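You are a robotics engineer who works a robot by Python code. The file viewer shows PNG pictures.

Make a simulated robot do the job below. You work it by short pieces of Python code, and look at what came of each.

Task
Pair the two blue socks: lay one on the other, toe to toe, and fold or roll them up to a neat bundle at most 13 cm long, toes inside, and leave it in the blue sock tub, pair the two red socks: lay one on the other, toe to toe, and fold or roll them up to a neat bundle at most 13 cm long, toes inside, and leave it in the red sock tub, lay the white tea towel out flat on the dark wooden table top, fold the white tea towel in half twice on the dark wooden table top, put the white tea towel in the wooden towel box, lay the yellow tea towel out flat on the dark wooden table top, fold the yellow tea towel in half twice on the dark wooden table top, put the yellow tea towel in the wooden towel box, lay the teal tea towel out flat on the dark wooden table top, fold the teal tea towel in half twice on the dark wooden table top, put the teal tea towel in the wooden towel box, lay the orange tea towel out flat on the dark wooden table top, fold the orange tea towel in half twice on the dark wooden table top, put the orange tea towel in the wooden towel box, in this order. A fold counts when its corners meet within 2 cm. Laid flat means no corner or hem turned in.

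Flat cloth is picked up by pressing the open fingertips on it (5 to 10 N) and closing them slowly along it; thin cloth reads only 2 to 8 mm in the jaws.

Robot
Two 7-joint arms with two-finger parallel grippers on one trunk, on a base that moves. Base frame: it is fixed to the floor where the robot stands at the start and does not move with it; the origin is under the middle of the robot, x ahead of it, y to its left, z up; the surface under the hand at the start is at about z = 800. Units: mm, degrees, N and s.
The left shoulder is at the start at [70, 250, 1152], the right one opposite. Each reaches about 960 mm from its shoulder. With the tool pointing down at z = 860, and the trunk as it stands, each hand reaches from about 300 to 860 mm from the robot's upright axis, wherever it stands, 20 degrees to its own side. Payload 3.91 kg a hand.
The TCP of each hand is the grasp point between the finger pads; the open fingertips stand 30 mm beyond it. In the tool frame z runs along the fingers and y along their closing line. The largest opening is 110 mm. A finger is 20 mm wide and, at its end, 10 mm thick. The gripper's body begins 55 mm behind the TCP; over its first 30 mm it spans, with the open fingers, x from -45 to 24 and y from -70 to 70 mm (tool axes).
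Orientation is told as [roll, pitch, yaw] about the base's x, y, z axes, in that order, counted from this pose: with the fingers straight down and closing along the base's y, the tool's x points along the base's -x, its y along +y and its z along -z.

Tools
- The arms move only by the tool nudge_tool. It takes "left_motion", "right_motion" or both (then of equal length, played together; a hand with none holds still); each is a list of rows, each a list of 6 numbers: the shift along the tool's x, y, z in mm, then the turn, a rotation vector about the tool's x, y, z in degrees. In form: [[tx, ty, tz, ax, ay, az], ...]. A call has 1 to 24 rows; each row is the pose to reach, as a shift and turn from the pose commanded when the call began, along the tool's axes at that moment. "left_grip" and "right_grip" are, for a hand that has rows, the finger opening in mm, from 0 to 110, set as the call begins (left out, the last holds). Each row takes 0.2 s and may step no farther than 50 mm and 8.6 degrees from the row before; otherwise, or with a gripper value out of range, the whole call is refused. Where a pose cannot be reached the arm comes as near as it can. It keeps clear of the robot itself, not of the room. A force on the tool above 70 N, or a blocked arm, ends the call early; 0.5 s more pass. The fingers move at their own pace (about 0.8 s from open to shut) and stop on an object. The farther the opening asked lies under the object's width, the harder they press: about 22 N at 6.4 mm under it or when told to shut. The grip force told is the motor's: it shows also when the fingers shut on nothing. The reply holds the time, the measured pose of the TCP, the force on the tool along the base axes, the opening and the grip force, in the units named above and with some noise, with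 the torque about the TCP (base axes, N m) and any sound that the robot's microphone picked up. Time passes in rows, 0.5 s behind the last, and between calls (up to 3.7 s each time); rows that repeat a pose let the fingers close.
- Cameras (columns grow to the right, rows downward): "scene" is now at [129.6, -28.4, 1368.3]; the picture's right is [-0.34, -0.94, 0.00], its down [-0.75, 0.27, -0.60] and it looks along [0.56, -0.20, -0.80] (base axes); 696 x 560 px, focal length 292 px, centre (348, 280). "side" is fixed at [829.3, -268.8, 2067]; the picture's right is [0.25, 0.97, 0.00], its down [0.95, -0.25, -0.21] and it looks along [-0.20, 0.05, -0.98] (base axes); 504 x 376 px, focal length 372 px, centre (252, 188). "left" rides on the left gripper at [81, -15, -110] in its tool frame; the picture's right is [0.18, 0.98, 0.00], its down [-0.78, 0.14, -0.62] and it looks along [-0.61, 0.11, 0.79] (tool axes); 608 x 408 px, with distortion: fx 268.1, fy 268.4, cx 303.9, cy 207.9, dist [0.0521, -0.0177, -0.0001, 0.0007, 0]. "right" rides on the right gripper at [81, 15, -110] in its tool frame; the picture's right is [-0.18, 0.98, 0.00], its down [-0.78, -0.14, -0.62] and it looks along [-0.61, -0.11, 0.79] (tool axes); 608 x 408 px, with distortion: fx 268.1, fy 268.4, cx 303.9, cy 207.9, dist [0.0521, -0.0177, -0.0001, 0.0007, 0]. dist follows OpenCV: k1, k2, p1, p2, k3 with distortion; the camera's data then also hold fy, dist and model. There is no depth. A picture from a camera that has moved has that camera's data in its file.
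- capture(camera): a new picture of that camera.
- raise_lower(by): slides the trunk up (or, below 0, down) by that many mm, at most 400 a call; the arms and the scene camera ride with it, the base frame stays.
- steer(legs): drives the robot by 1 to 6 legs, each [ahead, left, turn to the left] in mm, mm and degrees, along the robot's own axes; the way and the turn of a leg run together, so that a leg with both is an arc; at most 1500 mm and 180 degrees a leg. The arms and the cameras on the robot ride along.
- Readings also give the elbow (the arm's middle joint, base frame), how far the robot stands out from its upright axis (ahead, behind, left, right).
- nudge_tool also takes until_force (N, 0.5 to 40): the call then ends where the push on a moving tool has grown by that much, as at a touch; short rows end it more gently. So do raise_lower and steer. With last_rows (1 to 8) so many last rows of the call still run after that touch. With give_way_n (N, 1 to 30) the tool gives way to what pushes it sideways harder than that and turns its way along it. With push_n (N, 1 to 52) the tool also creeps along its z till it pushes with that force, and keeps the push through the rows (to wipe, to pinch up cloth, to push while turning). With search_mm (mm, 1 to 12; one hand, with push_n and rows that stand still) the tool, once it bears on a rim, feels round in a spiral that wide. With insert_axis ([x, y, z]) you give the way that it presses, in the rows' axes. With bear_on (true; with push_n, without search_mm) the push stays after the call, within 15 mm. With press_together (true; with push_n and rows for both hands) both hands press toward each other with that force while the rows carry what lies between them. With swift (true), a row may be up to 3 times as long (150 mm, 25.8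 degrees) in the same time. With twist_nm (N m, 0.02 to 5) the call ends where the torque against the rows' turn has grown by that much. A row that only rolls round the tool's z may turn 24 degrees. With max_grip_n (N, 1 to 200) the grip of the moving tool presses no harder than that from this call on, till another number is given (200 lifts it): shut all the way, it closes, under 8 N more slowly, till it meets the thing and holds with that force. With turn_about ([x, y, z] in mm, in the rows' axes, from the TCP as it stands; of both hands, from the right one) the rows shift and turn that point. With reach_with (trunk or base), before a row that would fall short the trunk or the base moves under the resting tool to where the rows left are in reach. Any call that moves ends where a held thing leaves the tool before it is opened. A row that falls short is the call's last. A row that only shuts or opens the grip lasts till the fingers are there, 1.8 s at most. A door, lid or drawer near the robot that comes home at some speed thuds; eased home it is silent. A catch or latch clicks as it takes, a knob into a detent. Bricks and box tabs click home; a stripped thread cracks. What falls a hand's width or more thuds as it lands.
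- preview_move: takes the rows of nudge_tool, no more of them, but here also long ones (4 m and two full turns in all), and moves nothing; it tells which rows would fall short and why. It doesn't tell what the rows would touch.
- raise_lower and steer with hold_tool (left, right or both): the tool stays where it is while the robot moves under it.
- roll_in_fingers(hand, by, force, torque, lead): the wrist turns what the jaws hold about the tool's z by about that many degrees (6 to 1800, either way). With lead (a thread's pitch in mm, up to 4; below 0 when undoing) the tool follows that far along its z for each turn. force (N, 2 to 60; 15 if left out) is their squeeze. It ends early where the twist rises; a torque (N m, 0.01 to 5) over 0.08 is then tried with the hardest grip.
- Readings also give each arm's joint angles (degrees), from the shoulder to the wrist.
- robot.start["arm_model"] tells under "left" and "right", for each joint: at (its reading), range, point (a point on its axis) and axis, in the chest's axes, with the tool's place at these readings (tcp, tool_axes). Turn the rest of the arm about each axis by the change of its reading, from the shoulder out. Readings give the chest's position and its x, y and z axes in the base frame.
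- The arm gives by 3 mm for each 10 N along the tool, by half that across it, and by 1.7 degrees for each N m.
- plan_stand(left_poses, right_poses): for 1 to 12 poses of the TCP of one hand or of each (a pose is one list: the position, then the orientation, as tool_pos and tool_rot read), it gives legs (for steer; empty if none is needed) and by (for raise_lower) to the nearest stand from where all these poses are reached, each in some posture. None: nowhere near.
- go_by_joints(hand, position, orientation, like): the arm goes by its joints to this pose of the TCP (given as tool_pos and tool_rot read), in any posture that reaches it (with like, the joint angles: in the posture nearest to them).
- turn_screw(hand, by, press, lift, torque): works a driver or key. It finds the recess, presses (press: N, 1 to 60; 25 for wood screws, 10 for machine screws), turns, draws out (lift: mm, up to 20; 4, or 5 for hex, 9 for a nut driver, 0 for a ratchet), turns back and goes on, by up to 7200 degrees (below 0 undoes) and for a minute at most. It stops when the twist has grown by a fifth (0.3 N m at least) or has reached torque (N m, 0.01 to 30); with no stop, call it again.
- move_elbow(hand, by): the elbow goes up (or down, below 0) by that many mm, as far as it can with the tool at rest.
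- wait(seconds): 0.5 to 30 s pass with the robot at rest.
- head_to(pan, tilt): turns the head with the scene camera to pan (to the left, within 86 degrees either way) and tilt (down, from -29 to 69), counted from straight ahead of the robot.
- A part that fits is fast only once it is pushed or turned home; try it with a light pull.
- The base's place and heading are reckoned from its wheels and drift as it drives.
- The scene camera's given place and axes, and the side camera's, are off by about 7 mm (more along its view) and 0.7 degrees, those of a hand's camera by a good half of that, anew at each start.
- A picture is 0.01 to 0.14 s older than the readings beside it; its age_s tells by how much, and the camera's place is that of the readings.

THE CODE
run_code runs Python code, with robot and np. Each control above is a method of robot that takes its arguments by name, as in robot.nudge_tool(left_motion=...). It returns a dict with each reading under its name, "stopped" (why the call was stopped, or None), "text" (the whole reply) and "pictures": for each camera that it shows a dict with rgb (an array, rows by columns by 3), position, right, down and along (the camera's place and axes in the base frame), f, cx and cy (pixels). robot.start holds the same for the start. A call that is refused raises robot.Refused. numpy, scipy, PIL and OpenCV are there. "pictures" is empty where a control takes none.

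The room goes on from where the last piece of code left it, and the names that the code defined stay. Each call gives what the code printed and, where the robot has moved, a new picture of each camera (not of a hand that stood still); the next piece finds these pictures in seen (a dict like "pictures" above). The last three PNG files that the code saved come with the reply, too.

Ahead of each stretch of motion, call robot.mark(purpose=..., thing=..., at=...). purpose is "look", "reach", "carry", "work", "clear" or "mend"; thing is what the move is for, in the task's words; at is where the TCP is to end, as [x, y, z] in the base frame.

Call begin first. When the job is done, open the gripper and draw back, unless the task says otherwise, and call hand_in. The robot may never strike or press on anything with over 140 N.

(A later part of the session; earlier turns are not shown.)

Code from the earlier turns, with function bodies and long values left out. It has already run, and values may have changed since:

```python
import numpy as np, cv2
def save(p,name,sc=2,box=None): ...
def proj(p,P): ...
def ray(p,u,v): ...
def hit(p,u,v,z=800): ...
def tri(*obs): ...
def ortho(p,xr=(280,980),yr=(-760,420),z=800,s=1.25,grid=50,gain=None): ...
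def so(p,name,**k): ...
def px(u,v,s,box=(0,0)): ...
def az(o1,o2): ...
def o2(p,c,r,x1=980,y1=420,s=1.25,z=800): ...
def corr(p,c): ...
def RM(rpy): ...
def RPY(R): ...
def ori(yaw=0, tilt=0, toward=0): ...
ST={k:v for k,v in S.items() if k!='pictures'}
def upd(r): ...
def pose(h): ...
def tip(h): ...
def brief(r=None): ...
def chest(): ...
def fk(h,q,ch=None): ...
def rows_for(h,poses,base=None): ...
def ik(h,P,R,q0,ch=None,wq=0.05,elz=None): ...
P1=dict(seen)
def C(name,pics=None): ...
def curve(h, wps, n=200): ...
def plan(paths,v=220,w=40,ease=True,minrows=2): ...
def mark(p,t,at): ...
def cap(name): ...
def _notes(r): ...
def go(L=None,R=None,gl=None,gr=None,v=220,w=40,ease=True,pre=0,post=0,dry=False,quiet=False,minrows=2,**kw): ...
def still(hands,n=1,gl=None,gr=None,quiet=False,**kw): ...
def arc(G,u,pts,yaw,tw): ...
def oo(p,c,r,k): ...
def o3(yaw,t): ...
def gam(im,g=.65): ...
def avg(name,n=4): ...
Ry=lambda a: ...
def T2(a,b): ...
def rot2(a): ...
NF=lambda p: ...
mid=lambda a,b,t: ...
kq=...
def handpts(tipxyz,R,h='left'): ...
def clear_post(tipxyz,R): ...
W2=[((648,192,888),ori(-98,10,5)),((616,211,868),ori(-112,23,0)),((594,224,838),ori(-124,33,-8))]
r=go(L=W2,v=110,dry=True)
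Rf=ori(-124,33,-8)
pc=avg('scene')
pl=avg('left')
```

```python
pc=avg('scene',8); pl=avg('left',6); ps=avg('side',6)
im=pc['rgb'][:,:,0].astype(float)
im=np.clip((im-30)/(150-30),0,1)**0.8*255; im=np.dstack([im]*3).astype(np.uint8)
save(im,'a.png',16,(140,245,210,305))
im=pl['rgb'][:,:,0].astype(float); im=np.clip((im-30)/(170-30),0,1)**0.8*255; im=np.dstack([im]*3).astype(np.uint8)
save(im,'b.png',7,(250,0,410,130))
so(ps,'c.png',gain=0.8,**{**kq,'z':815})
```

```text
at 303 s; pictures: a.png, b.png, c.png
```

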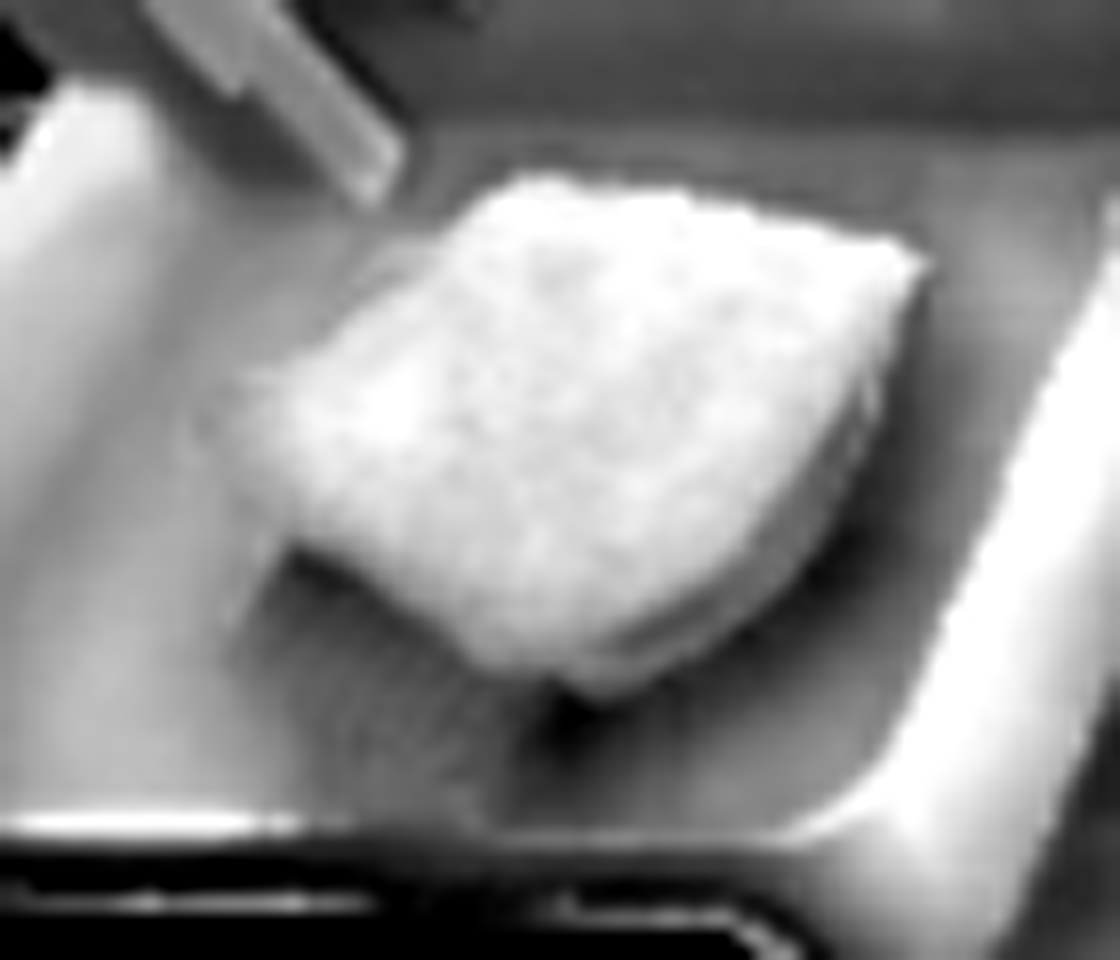

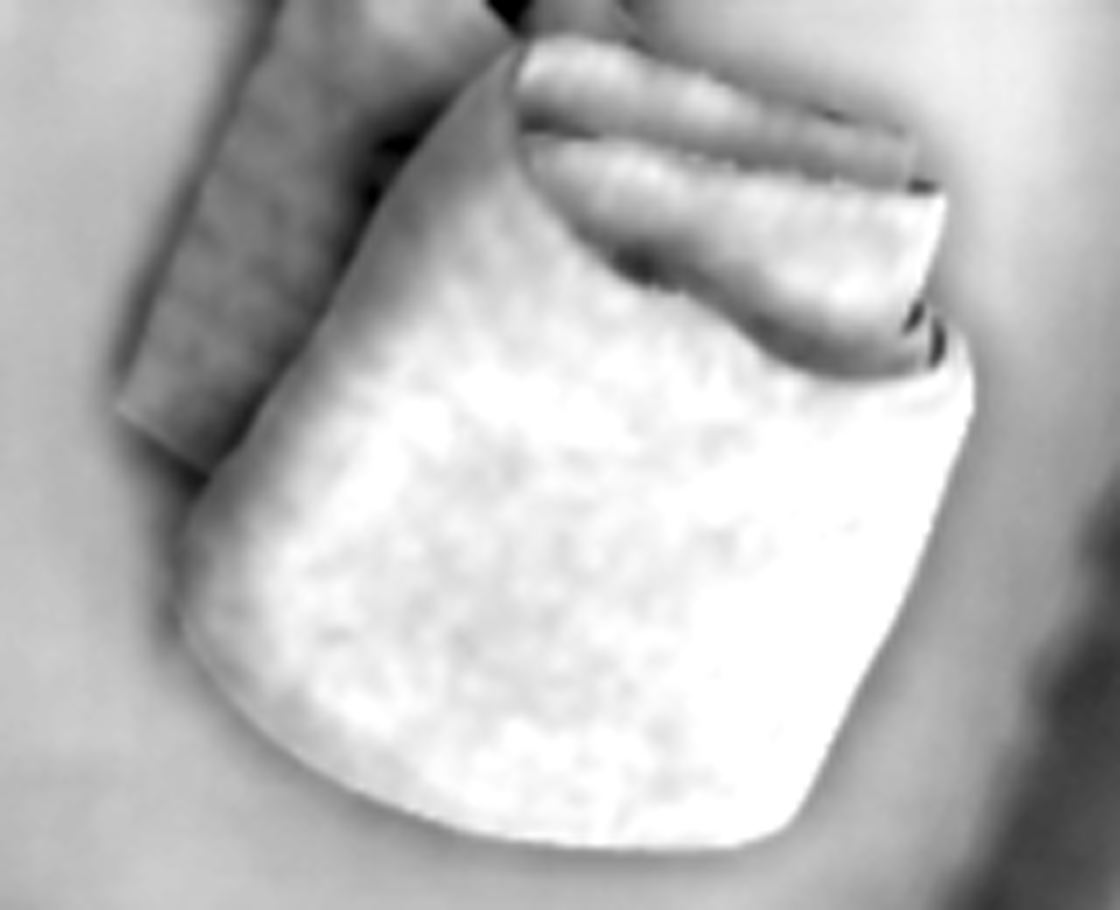

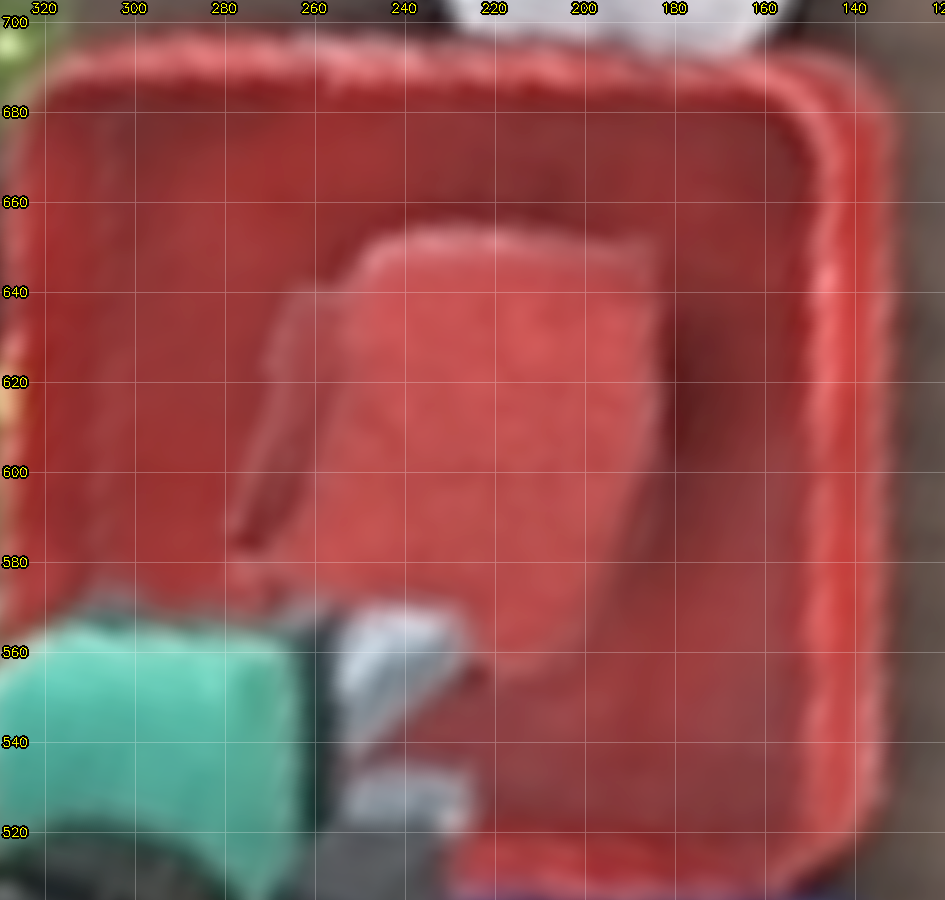

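```python
kw=dict(xr=(680,980),yr=(60,340),s=3.5,z=810,grid=20)
so(ps,'a.png',gain=2.0,**kw)
save(gam(pl['rgb'],2.2),'b.png',5,(390,0,608,220))
so(P1['side'] if 'side' in P1 else ps,'c.png',xr=(680,980),yr=(-780,340),s=1.4,z=810,grid=50)
```

```text
at 303 s; pictures: a.png, b.png, c.png
```

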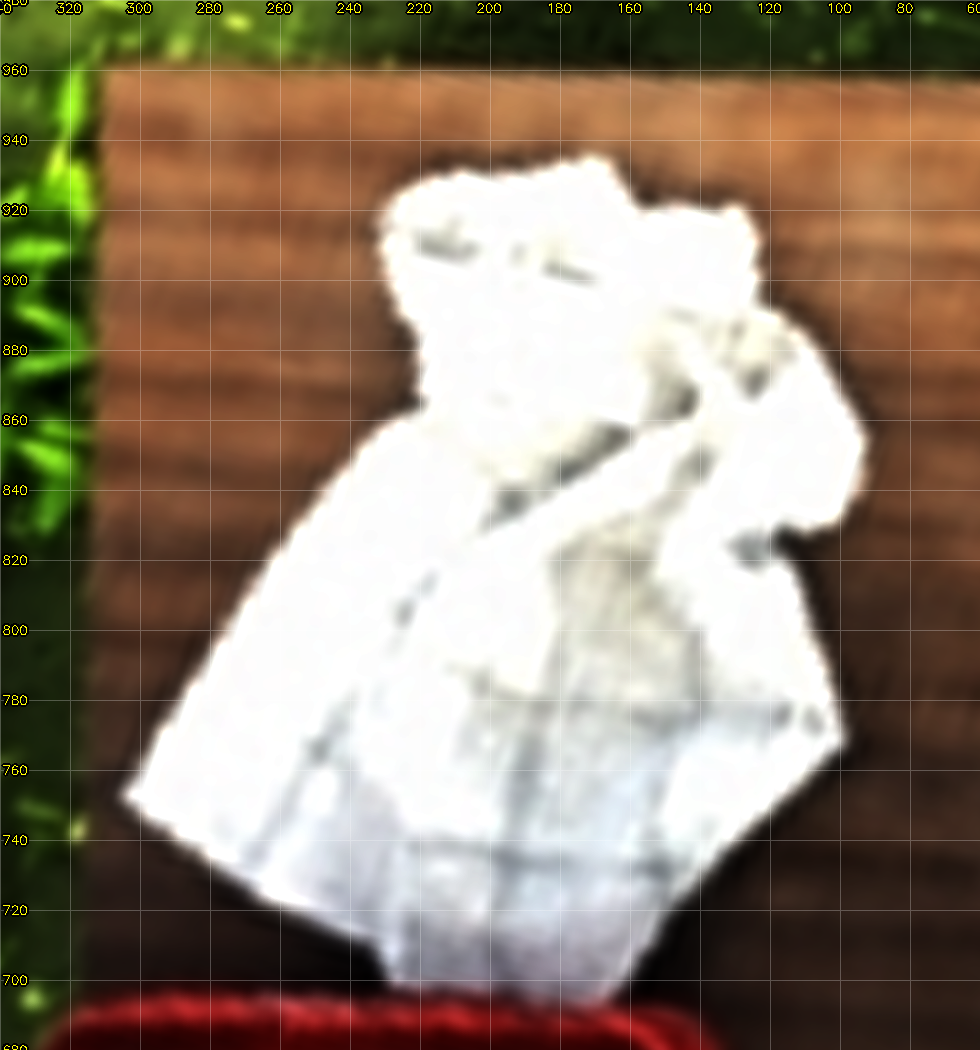

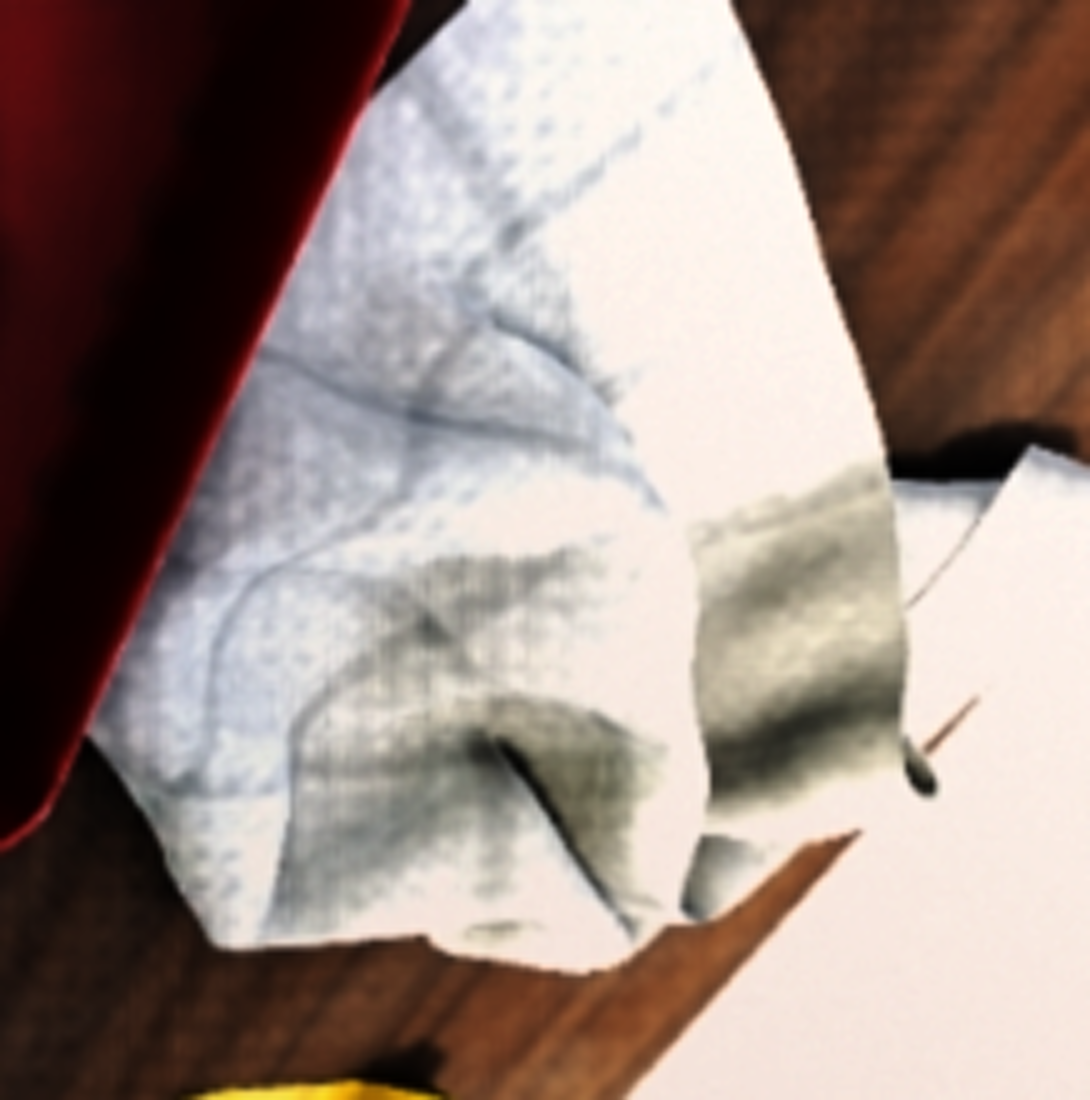

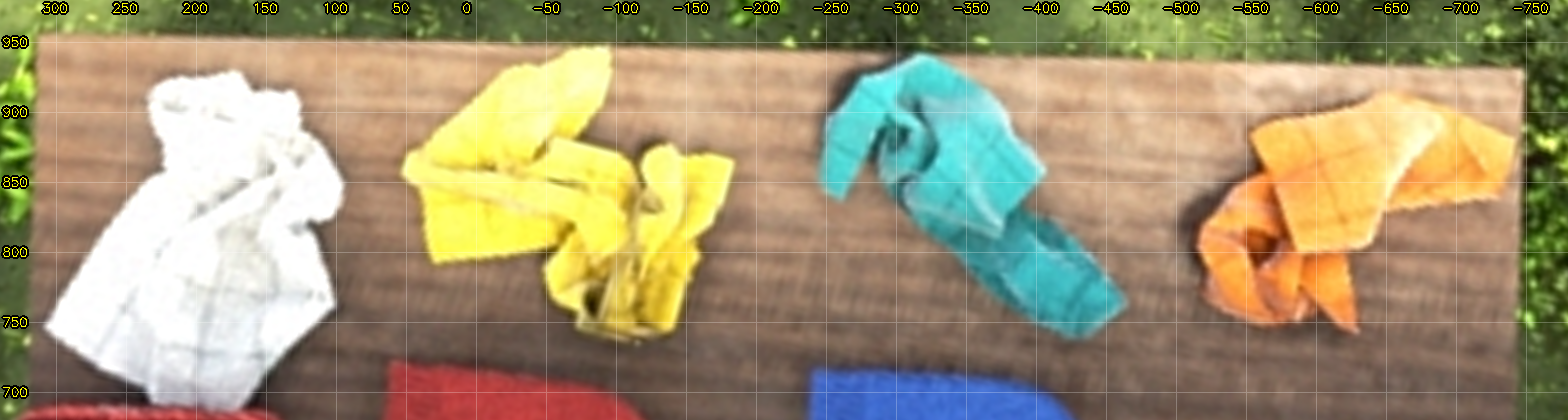

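```python
Rw=ori(11,25,101)
def arm_post():
    P,R,pts,ax=fk('left',np.array(ST['left_joint angles'])); E,W=pts[3][:2],pts[5][:2]
    t=np.clip(np.dot(np.array([643,360.])-E,W-E)/np.dot(W-E,W-E),0,1); return round(float(np.linalg.norm(E+t*(W-E)-[643,360])-30))
W=[((660,195,925),ori(-40,12,101)),((745,268,870),Rw)]
for w in W+[((754,290,812),Rw)]: print(clear_post(*w))
r=go(L=W+[((754,290,812),Rw),((765,220,800),ori(11,0,0))],dry=True); print(r['text'][:300])
if 'every row' in r['text']:
    mark('reach','white tea towel',(754,290,812))
    go(L=W,gl=34,v=200,w=60)
    print(arm_post())
    pl=avg('left'); save(gam(pl['rgb'],1.8),'a.png',2); so(pl,'b.png',gain=1.8,**{**kw,'z':803})
```

```text
(94, 992)
(71, 917)
(65, 859)
20 rows; every row is in reach
every row is in reach
t 306.4 stopped None
  left tcp [748.1 256.9 898.1] tip [745.7 269.5 871. ] rot [25.3 -0.2 11.2] F [ 0.7  0.4 -0.2] w 34.3 g 0.0 
      q [ 83.3  36.3 -89.4  54.4  65.3 -96.4  29.4] el [ 402.9  272.  1111.9]
  right tcp [ 520.4 -290.1  959.9] tip [ 520.2 -290.1  929.9] rot [ 0.2  0.3 26.2] F [ 0.6 -0.4 -0.3] w 40.3 g 0.1 
      q [ 90.1  32.8 -89.9 110.4  90.3 -90.1  51.5] el [ 417.9 -647.9 1152. ]
115
at 306 s; pictures: scene, left, side, a.png, b.png
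```

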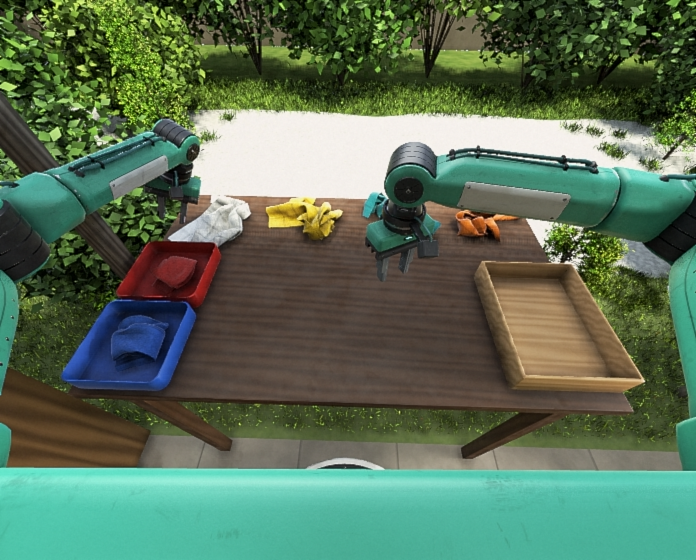

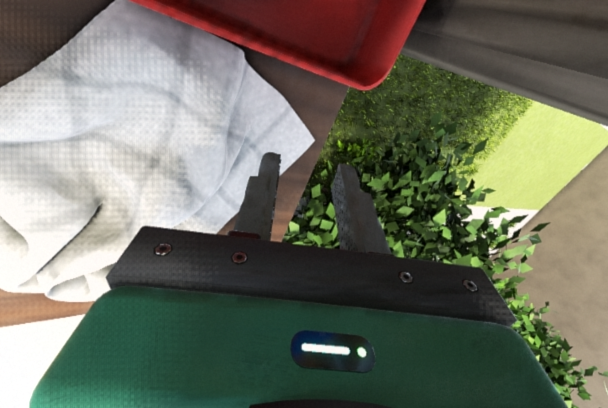

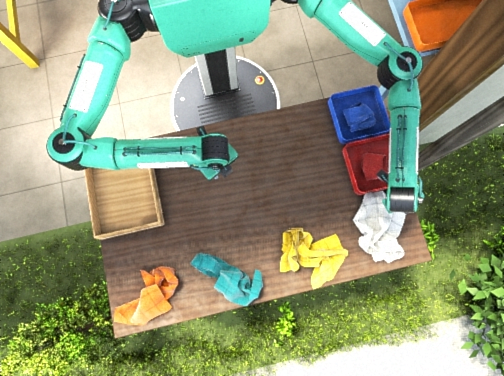

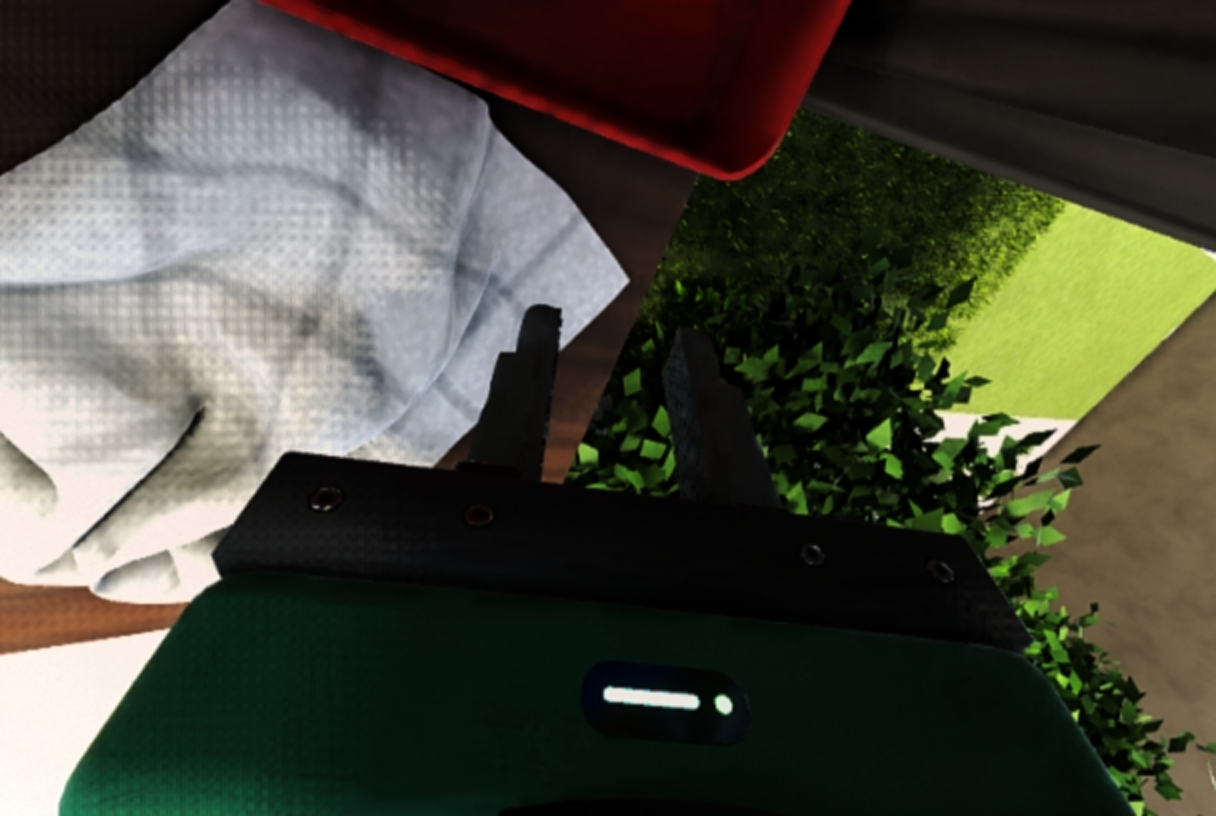

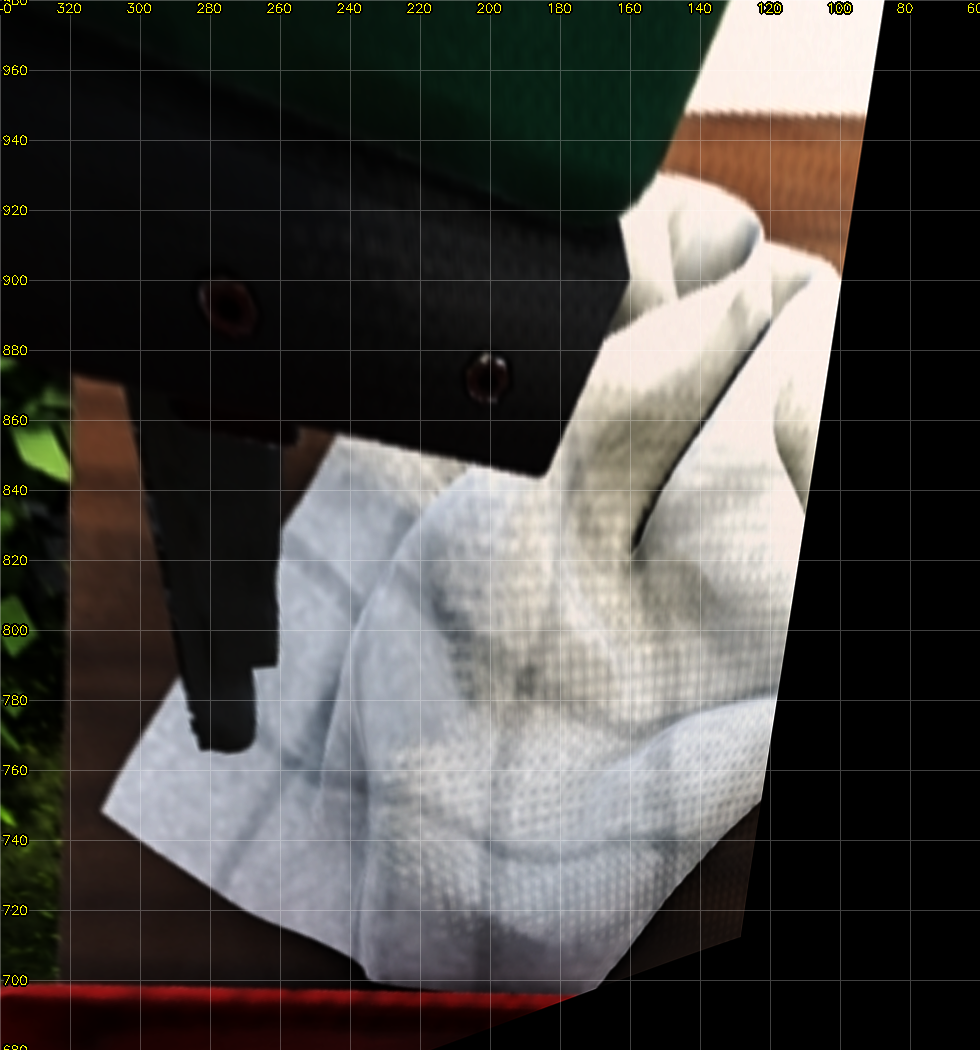

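```python
go(L=[((751,286,828),Rw)],v=120,quiet=True)
r=go(L=[((752,289,806),Rw)],v=40,ease=False,until_force=3)
print(arm_post())
z0=tip('left')[2]; dz=z0-27*np.sin(np.radians(25))
d=np.array([0.19,-0.98]); e0=tip('left')[:2]+27*np.cos(np.radians(25))*d
W=[]
for f in (0.33,0.66,1.0):
    t=25*(1-f); e=e0+62*f*d
    W.append(((*(e-27*np.cos(np.radians(t))*d),dz+27*np.sin(np.radians(t))),ori(11,t,101)))
go(L=W,v=70,w=22,push_n=4)
print(arm_post())
pl=avg('left'); save(gam(pl['rgb'],1.3),'a.png',2); so(pl,'b.png',gain=1.3,**{**kw,'z':803})
```

```text
NOTE ["stopped in row 3 (left hand): the force on the tool changed by as much as was asked; the commanded pose now lies on the row's line, as far along as the tool got"]
t 309.0 stopped stopped in row 3 (left hand): the force on the tool changed by as much as was asked; the commanded pose now lies on the row's line, as far along as the tool got
  left tcp [754.2 275.4 838.9] tip [751.8 287.8 811.7] rot [24.9 -0.1 11. ] F [0.7 0.3 1.1] w 34.1 g 0.1 
      q [ 78.4  34.2 -88.6  47.2  63.8 -90.1  26.3] el [ 405.9  259.8 1083.1]
  right tcp [ 520.5 -290.3  959.7] tip [ 520.3 -290.3  929.7] rot [ 0.2  0.4 26.2] F [ 0.3 -0.1 -0.1] w 40.3 g 0.0 
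      q [ 90.1  32.7 -89.9 110.3  90.3 -90.1  51.4] el [ 417.9 -647.9 1152. ]
108
t 310.8 stopped None
  left tcp [762.6 230.5 830.4] tip [762.5 230.6 800.4] rot [ 0.2  0.2 11. ] F [0.5 1.6 2.4] w 34.3 g 0.1 
      q [ 74.1  36.3 -76.1  47.1  77.5 -84.5  20.8] el [ 393.1  272.9 1064.1]
  right tcp [ 520.5 -290.2  959.8] tip [ 520.3 -290.2  929.8] rot [ 0.2  0.3 26.1] F [ 0.4 -0.2 -0.4] w 40.3 g 0.1 
      q [ 90.1  32.7 -89.9 110.3  90.3 -90.1  51.4] el [ 417.9 -647.9 1152. ]
84
at 311 s; pictures: scene, left, side, a.png, b.png
```

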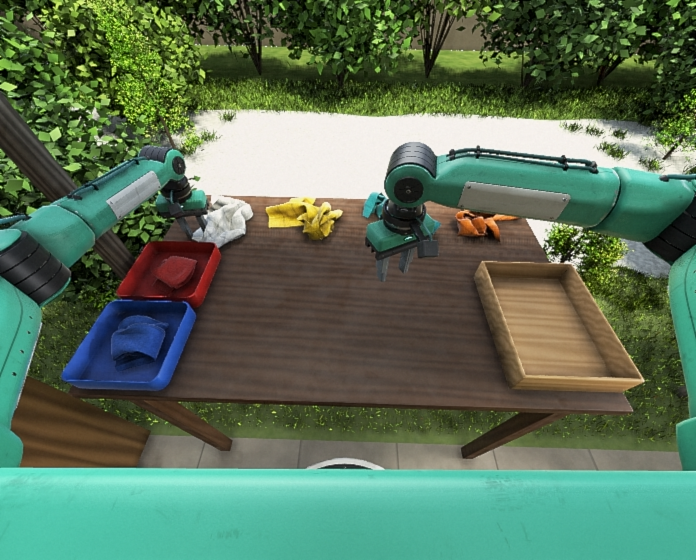

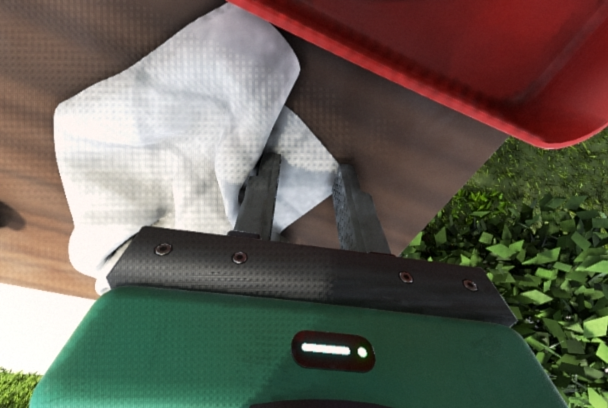

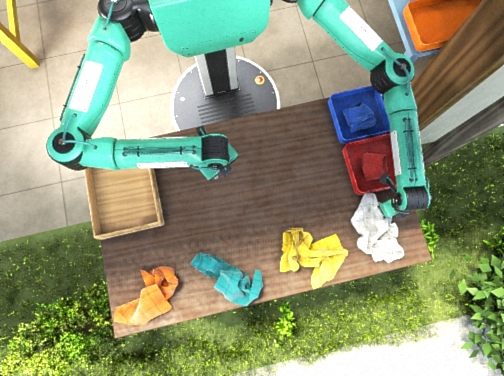

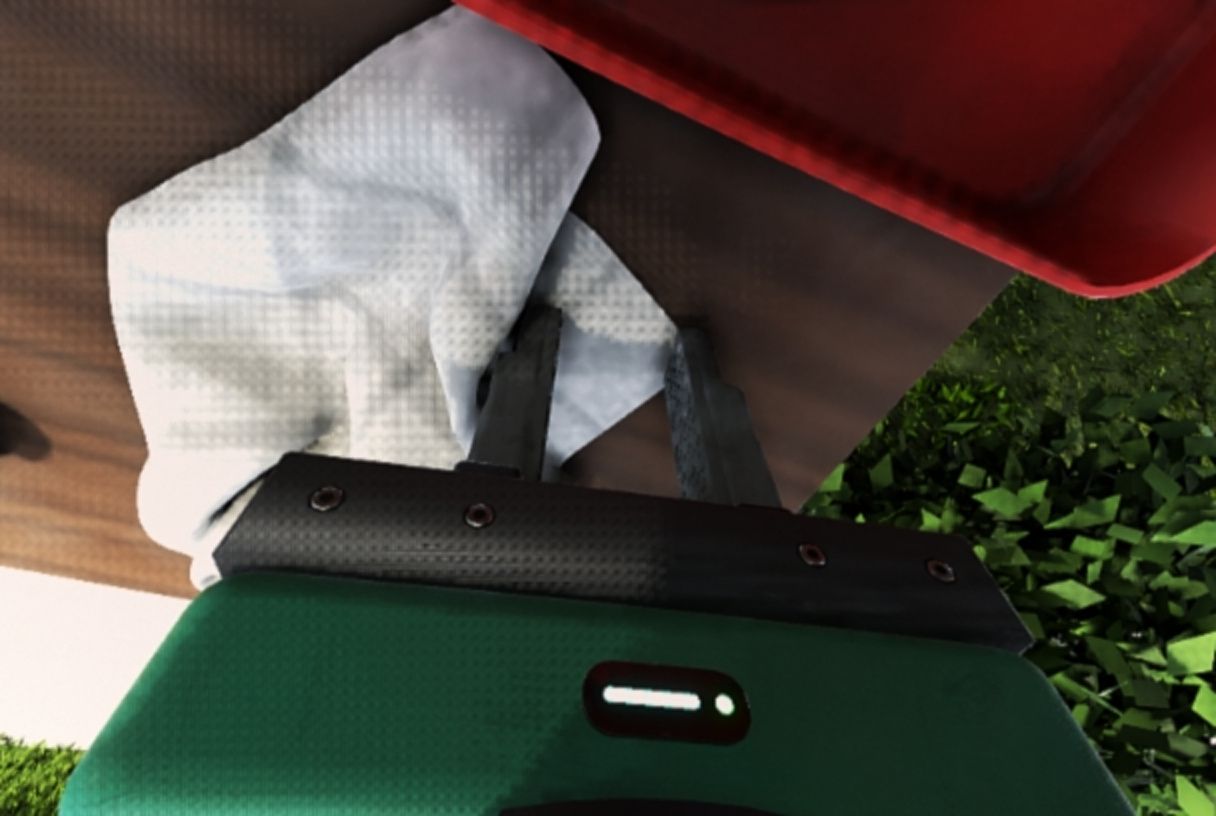

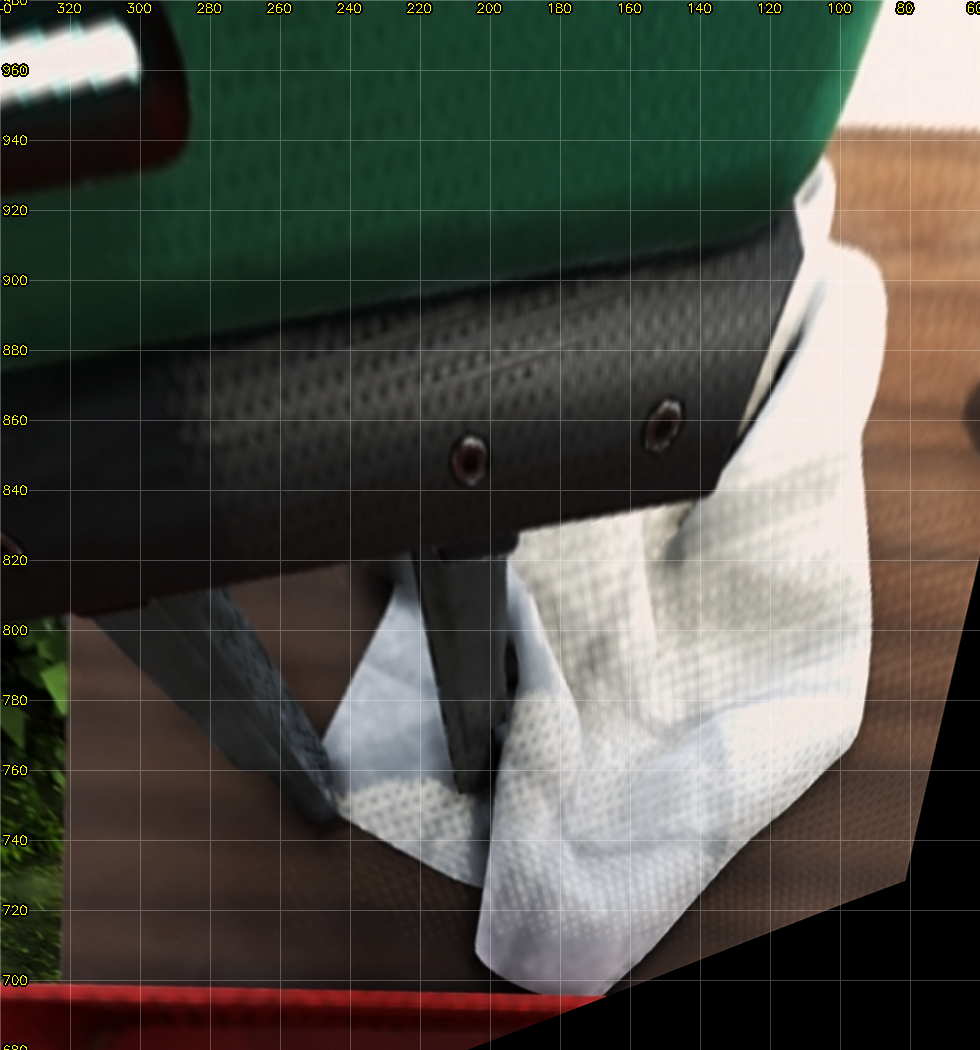

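```python
still(['left'],2,push_n=7,quiet=True)
still(['left'],5,gl=0,push_n=7)
p2=cap('left'); save(p2,'c.png',2)
W=[((775,190,900),o3(11,4)),((770,150,1080),o3(5,14)),((700,90,1235),o3(0,22)),((590,-70,1262),o3(-10,15))]
r=go(L=W,dry=True); print(r['text'][:400])
```

```text
t 313.8 stopped None
  left tcp [762.9 229.9 830.1] tip [762.8 230.  800.1] rot [ 0.3  0.1 11. ] F [-1.1  1.4  7. ] w 2.3 g 21.8 
      q [ 74.1  36.1 -76.1  46.7  77.3 -84.4  20.7] el [ 394.1  270.9 1064. ]
  right tcp [ 520.2 -290.5  960. ] tip [ 520.  -290.5  930. ] rot [ 0.2  0.3 26.2] F [ 0.2 -0.4 -0.1] w 40.3 g 0.1 
      q [ 90.1  32.7 -89.9 110.3  90.3 -90.1  51.3] el [ 417.9 -647.9 1152. ]
18 rows; every row is in reach
every row is in reach
at 314 s; pictures: scene, left, side, c.png
```

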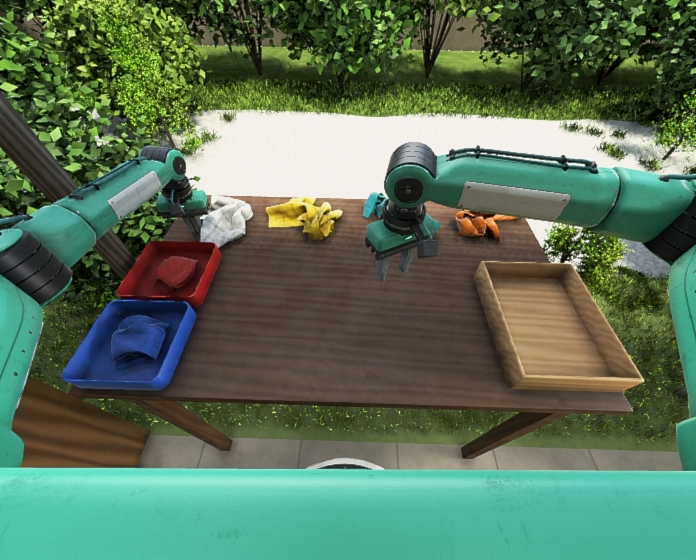

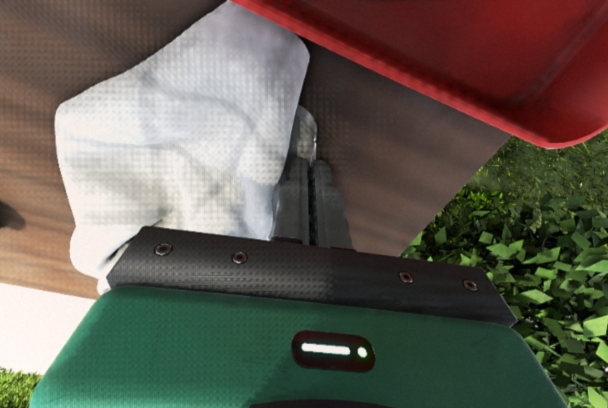

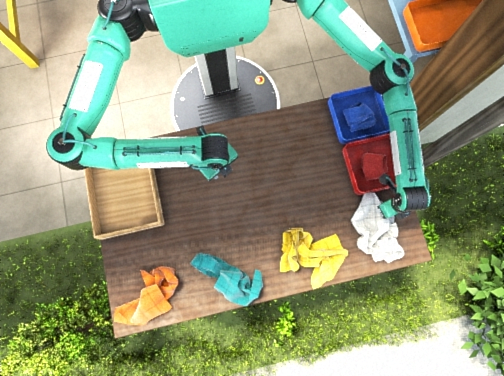

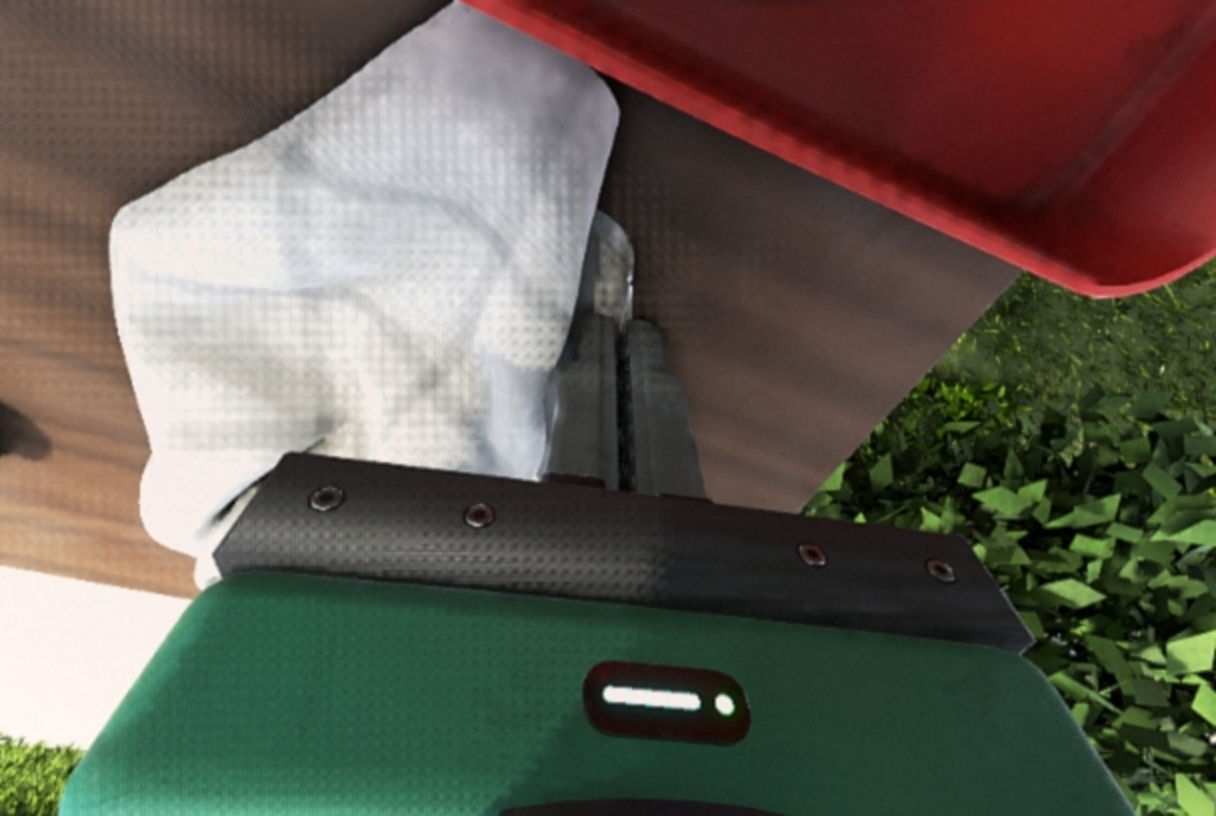

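```python
mark('carry','white tea towel',(590,-70,1262))
go(L=W,v=230)
pc=avg('scene',5); pl=avg('left'); ps=avg('side')
save(gam(pc['rgb'],1.3),'a.png',4,(180,60,420,340)); save(gam(pl['rgb'],1.3),'b.png',2); save(gam(ps['rgb'],1.5),'c.png',7,(230,90,370,230))
```

```text
t 318.3 stopped None
  left tcp [ 580.4  -65.9 1289. ] tip [ 588.1  -67.4 1260. ] rot [ -0.1 -15.2 -10.3] F [ 0.3  0.2 -0.3] w 2.3 g 21.3 
      q [ 120.4   32.1  -82.8   91.   104.9 -102.4   51.9] el [ 371.   247.2 1330.1]
  right tcp [ 520.5 -290.8  959.7] tip [ 520.3 -290.8  929.7] rot [ 0.2  0.3 26.2] F [ 0.4 -0.1  0.1] w 40.3 g 0.0 
      q [ 90.1  32.7 -89.9 110.3  90.3 -90.   51.4] el [ 417.9 -647.9 1152. ]
at 321 s; pictures: scene, left, side, a.png, b.png, c.png
```

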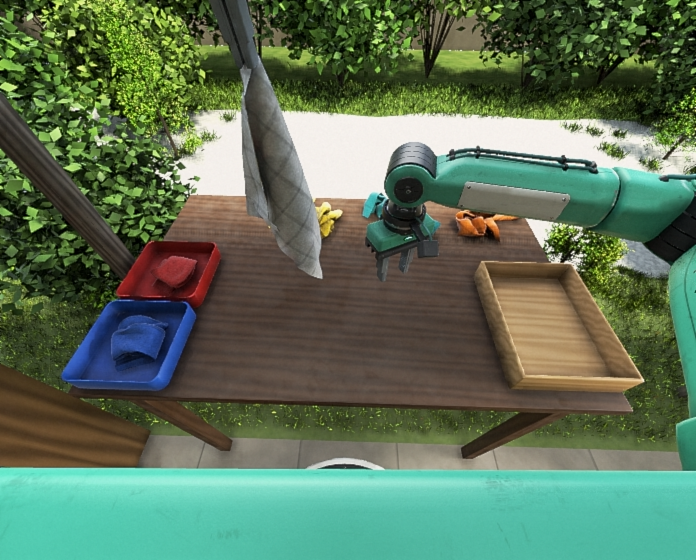

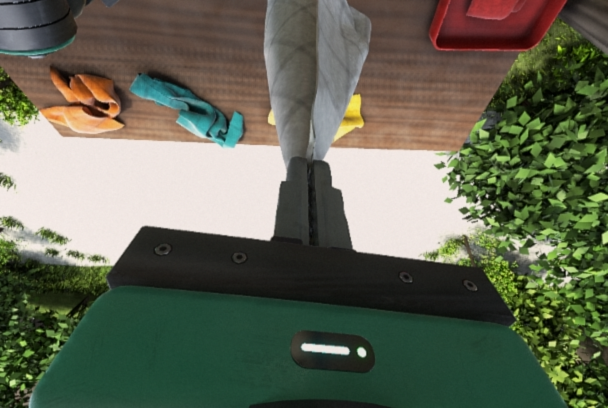

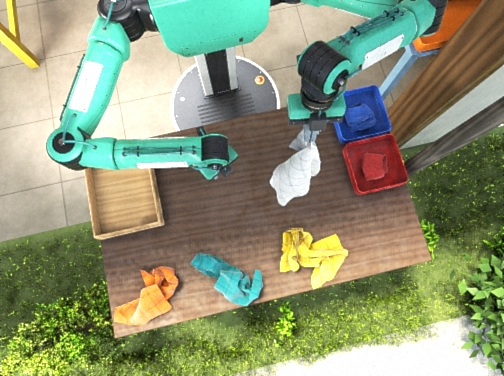

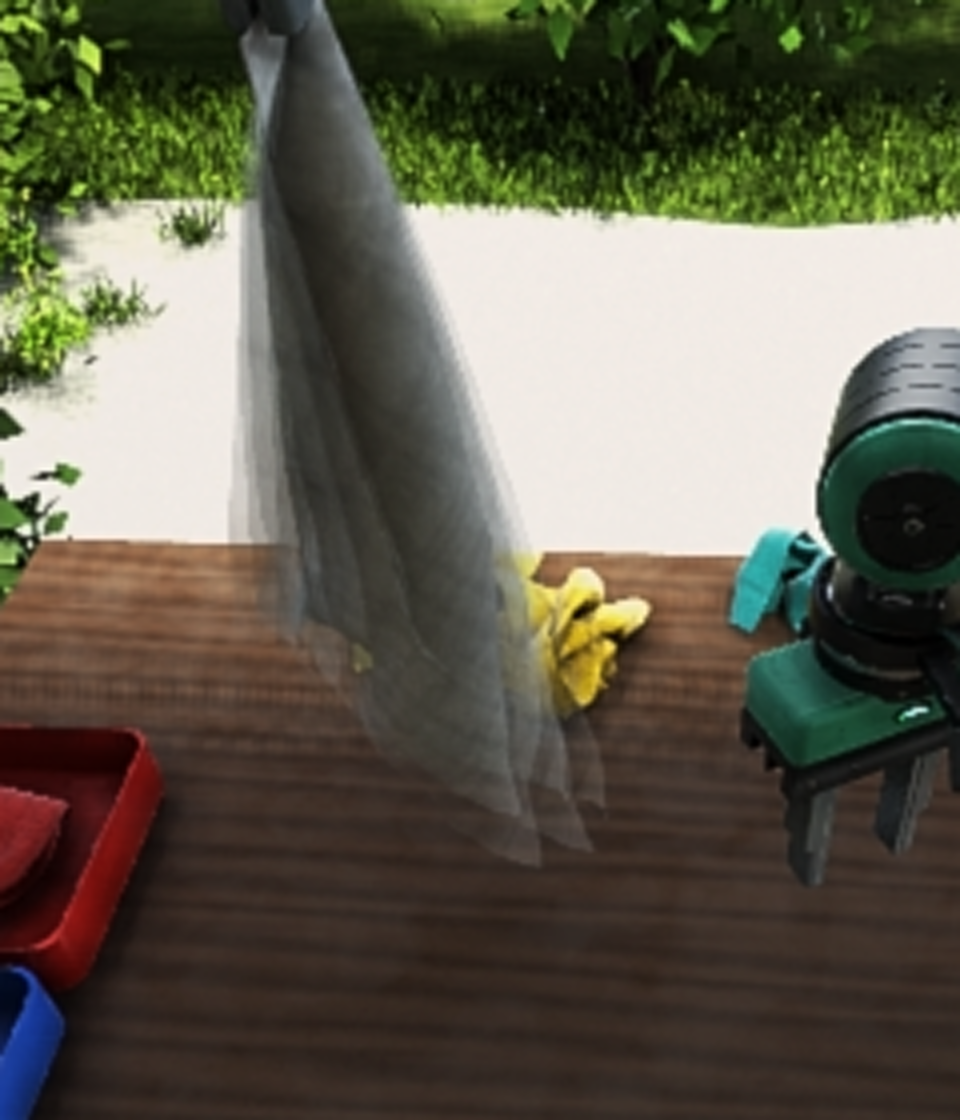

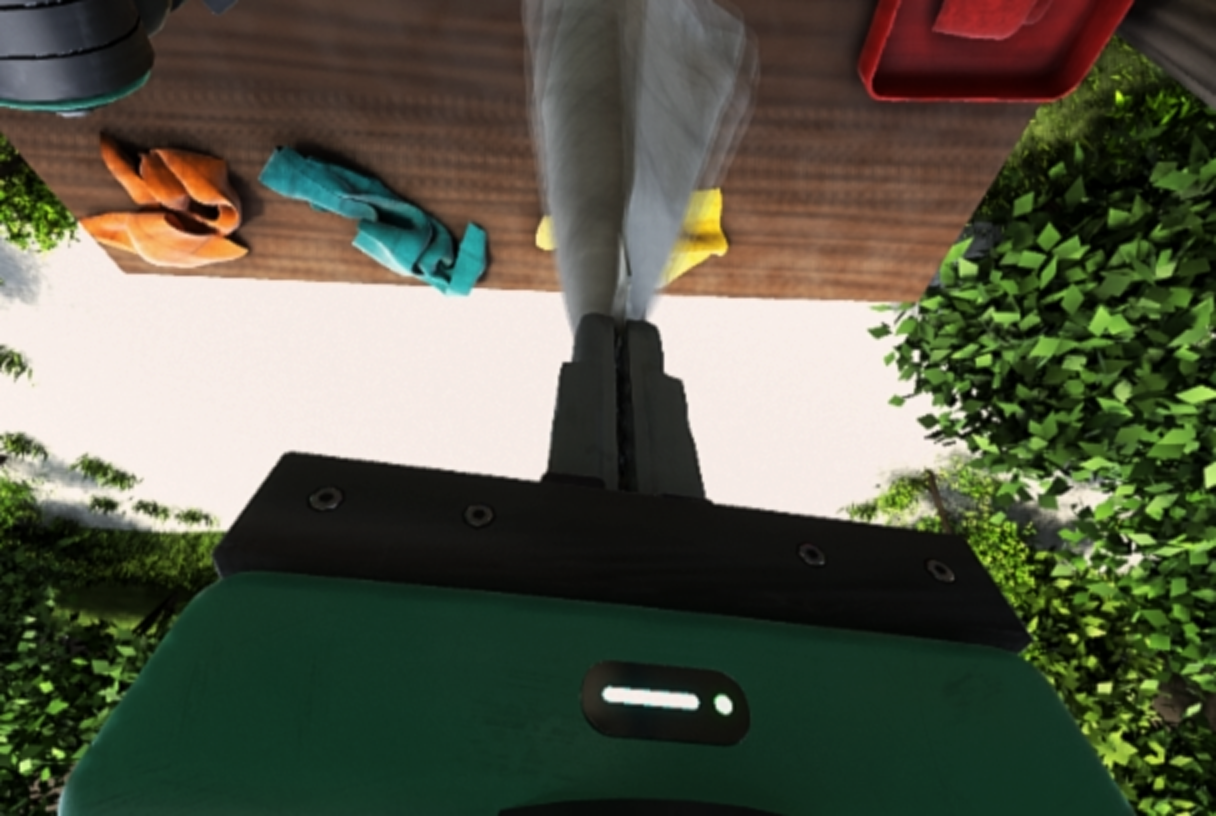

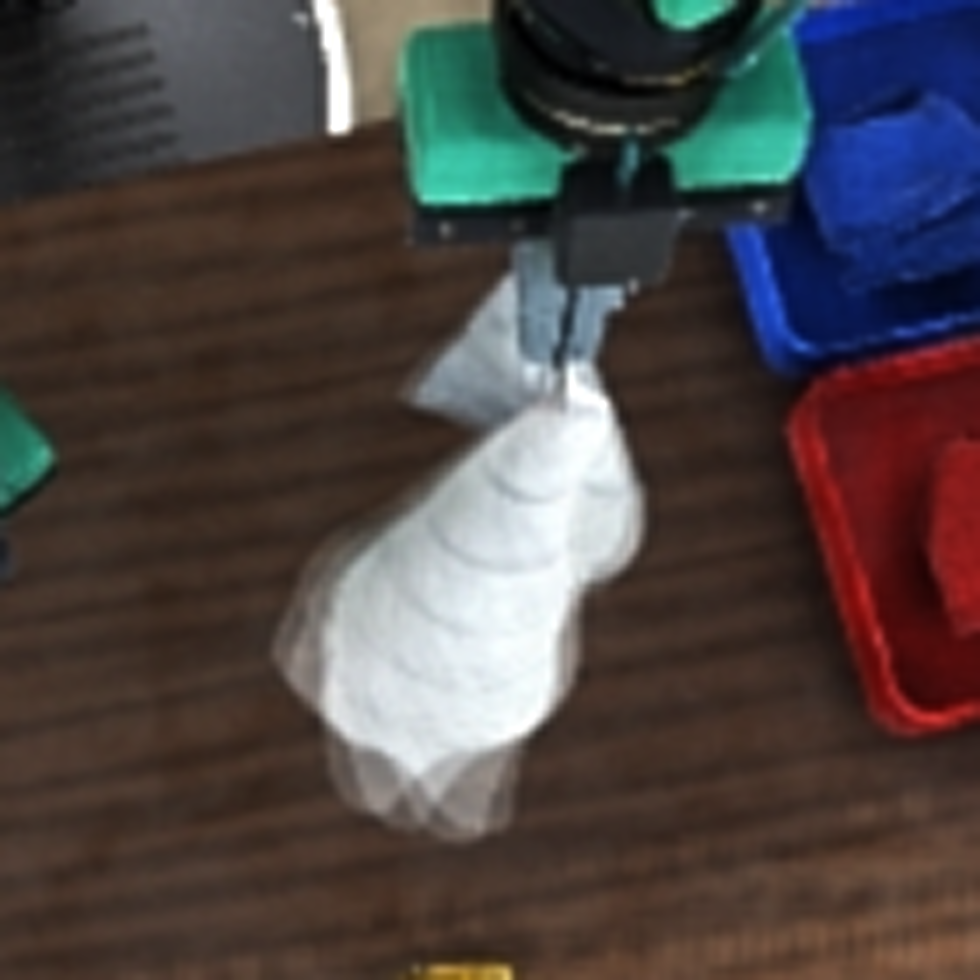

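```python
pc=avg('scene',3); pl=avg('left',3); ps=avg('side',3); pr=cap('right')
save(gam(pc['rgb'],0.8),'a.png',4.5,(200,50,380,300)); save(gam(pl['rgb'],0.9),'b.png',4,(200,0,420,200)); save(gam(ps['rgb'],1.5),'c.png',10,(250,115,345,220))
```

```text
at 326 s; pictures: a.png, b.png, c.png
```

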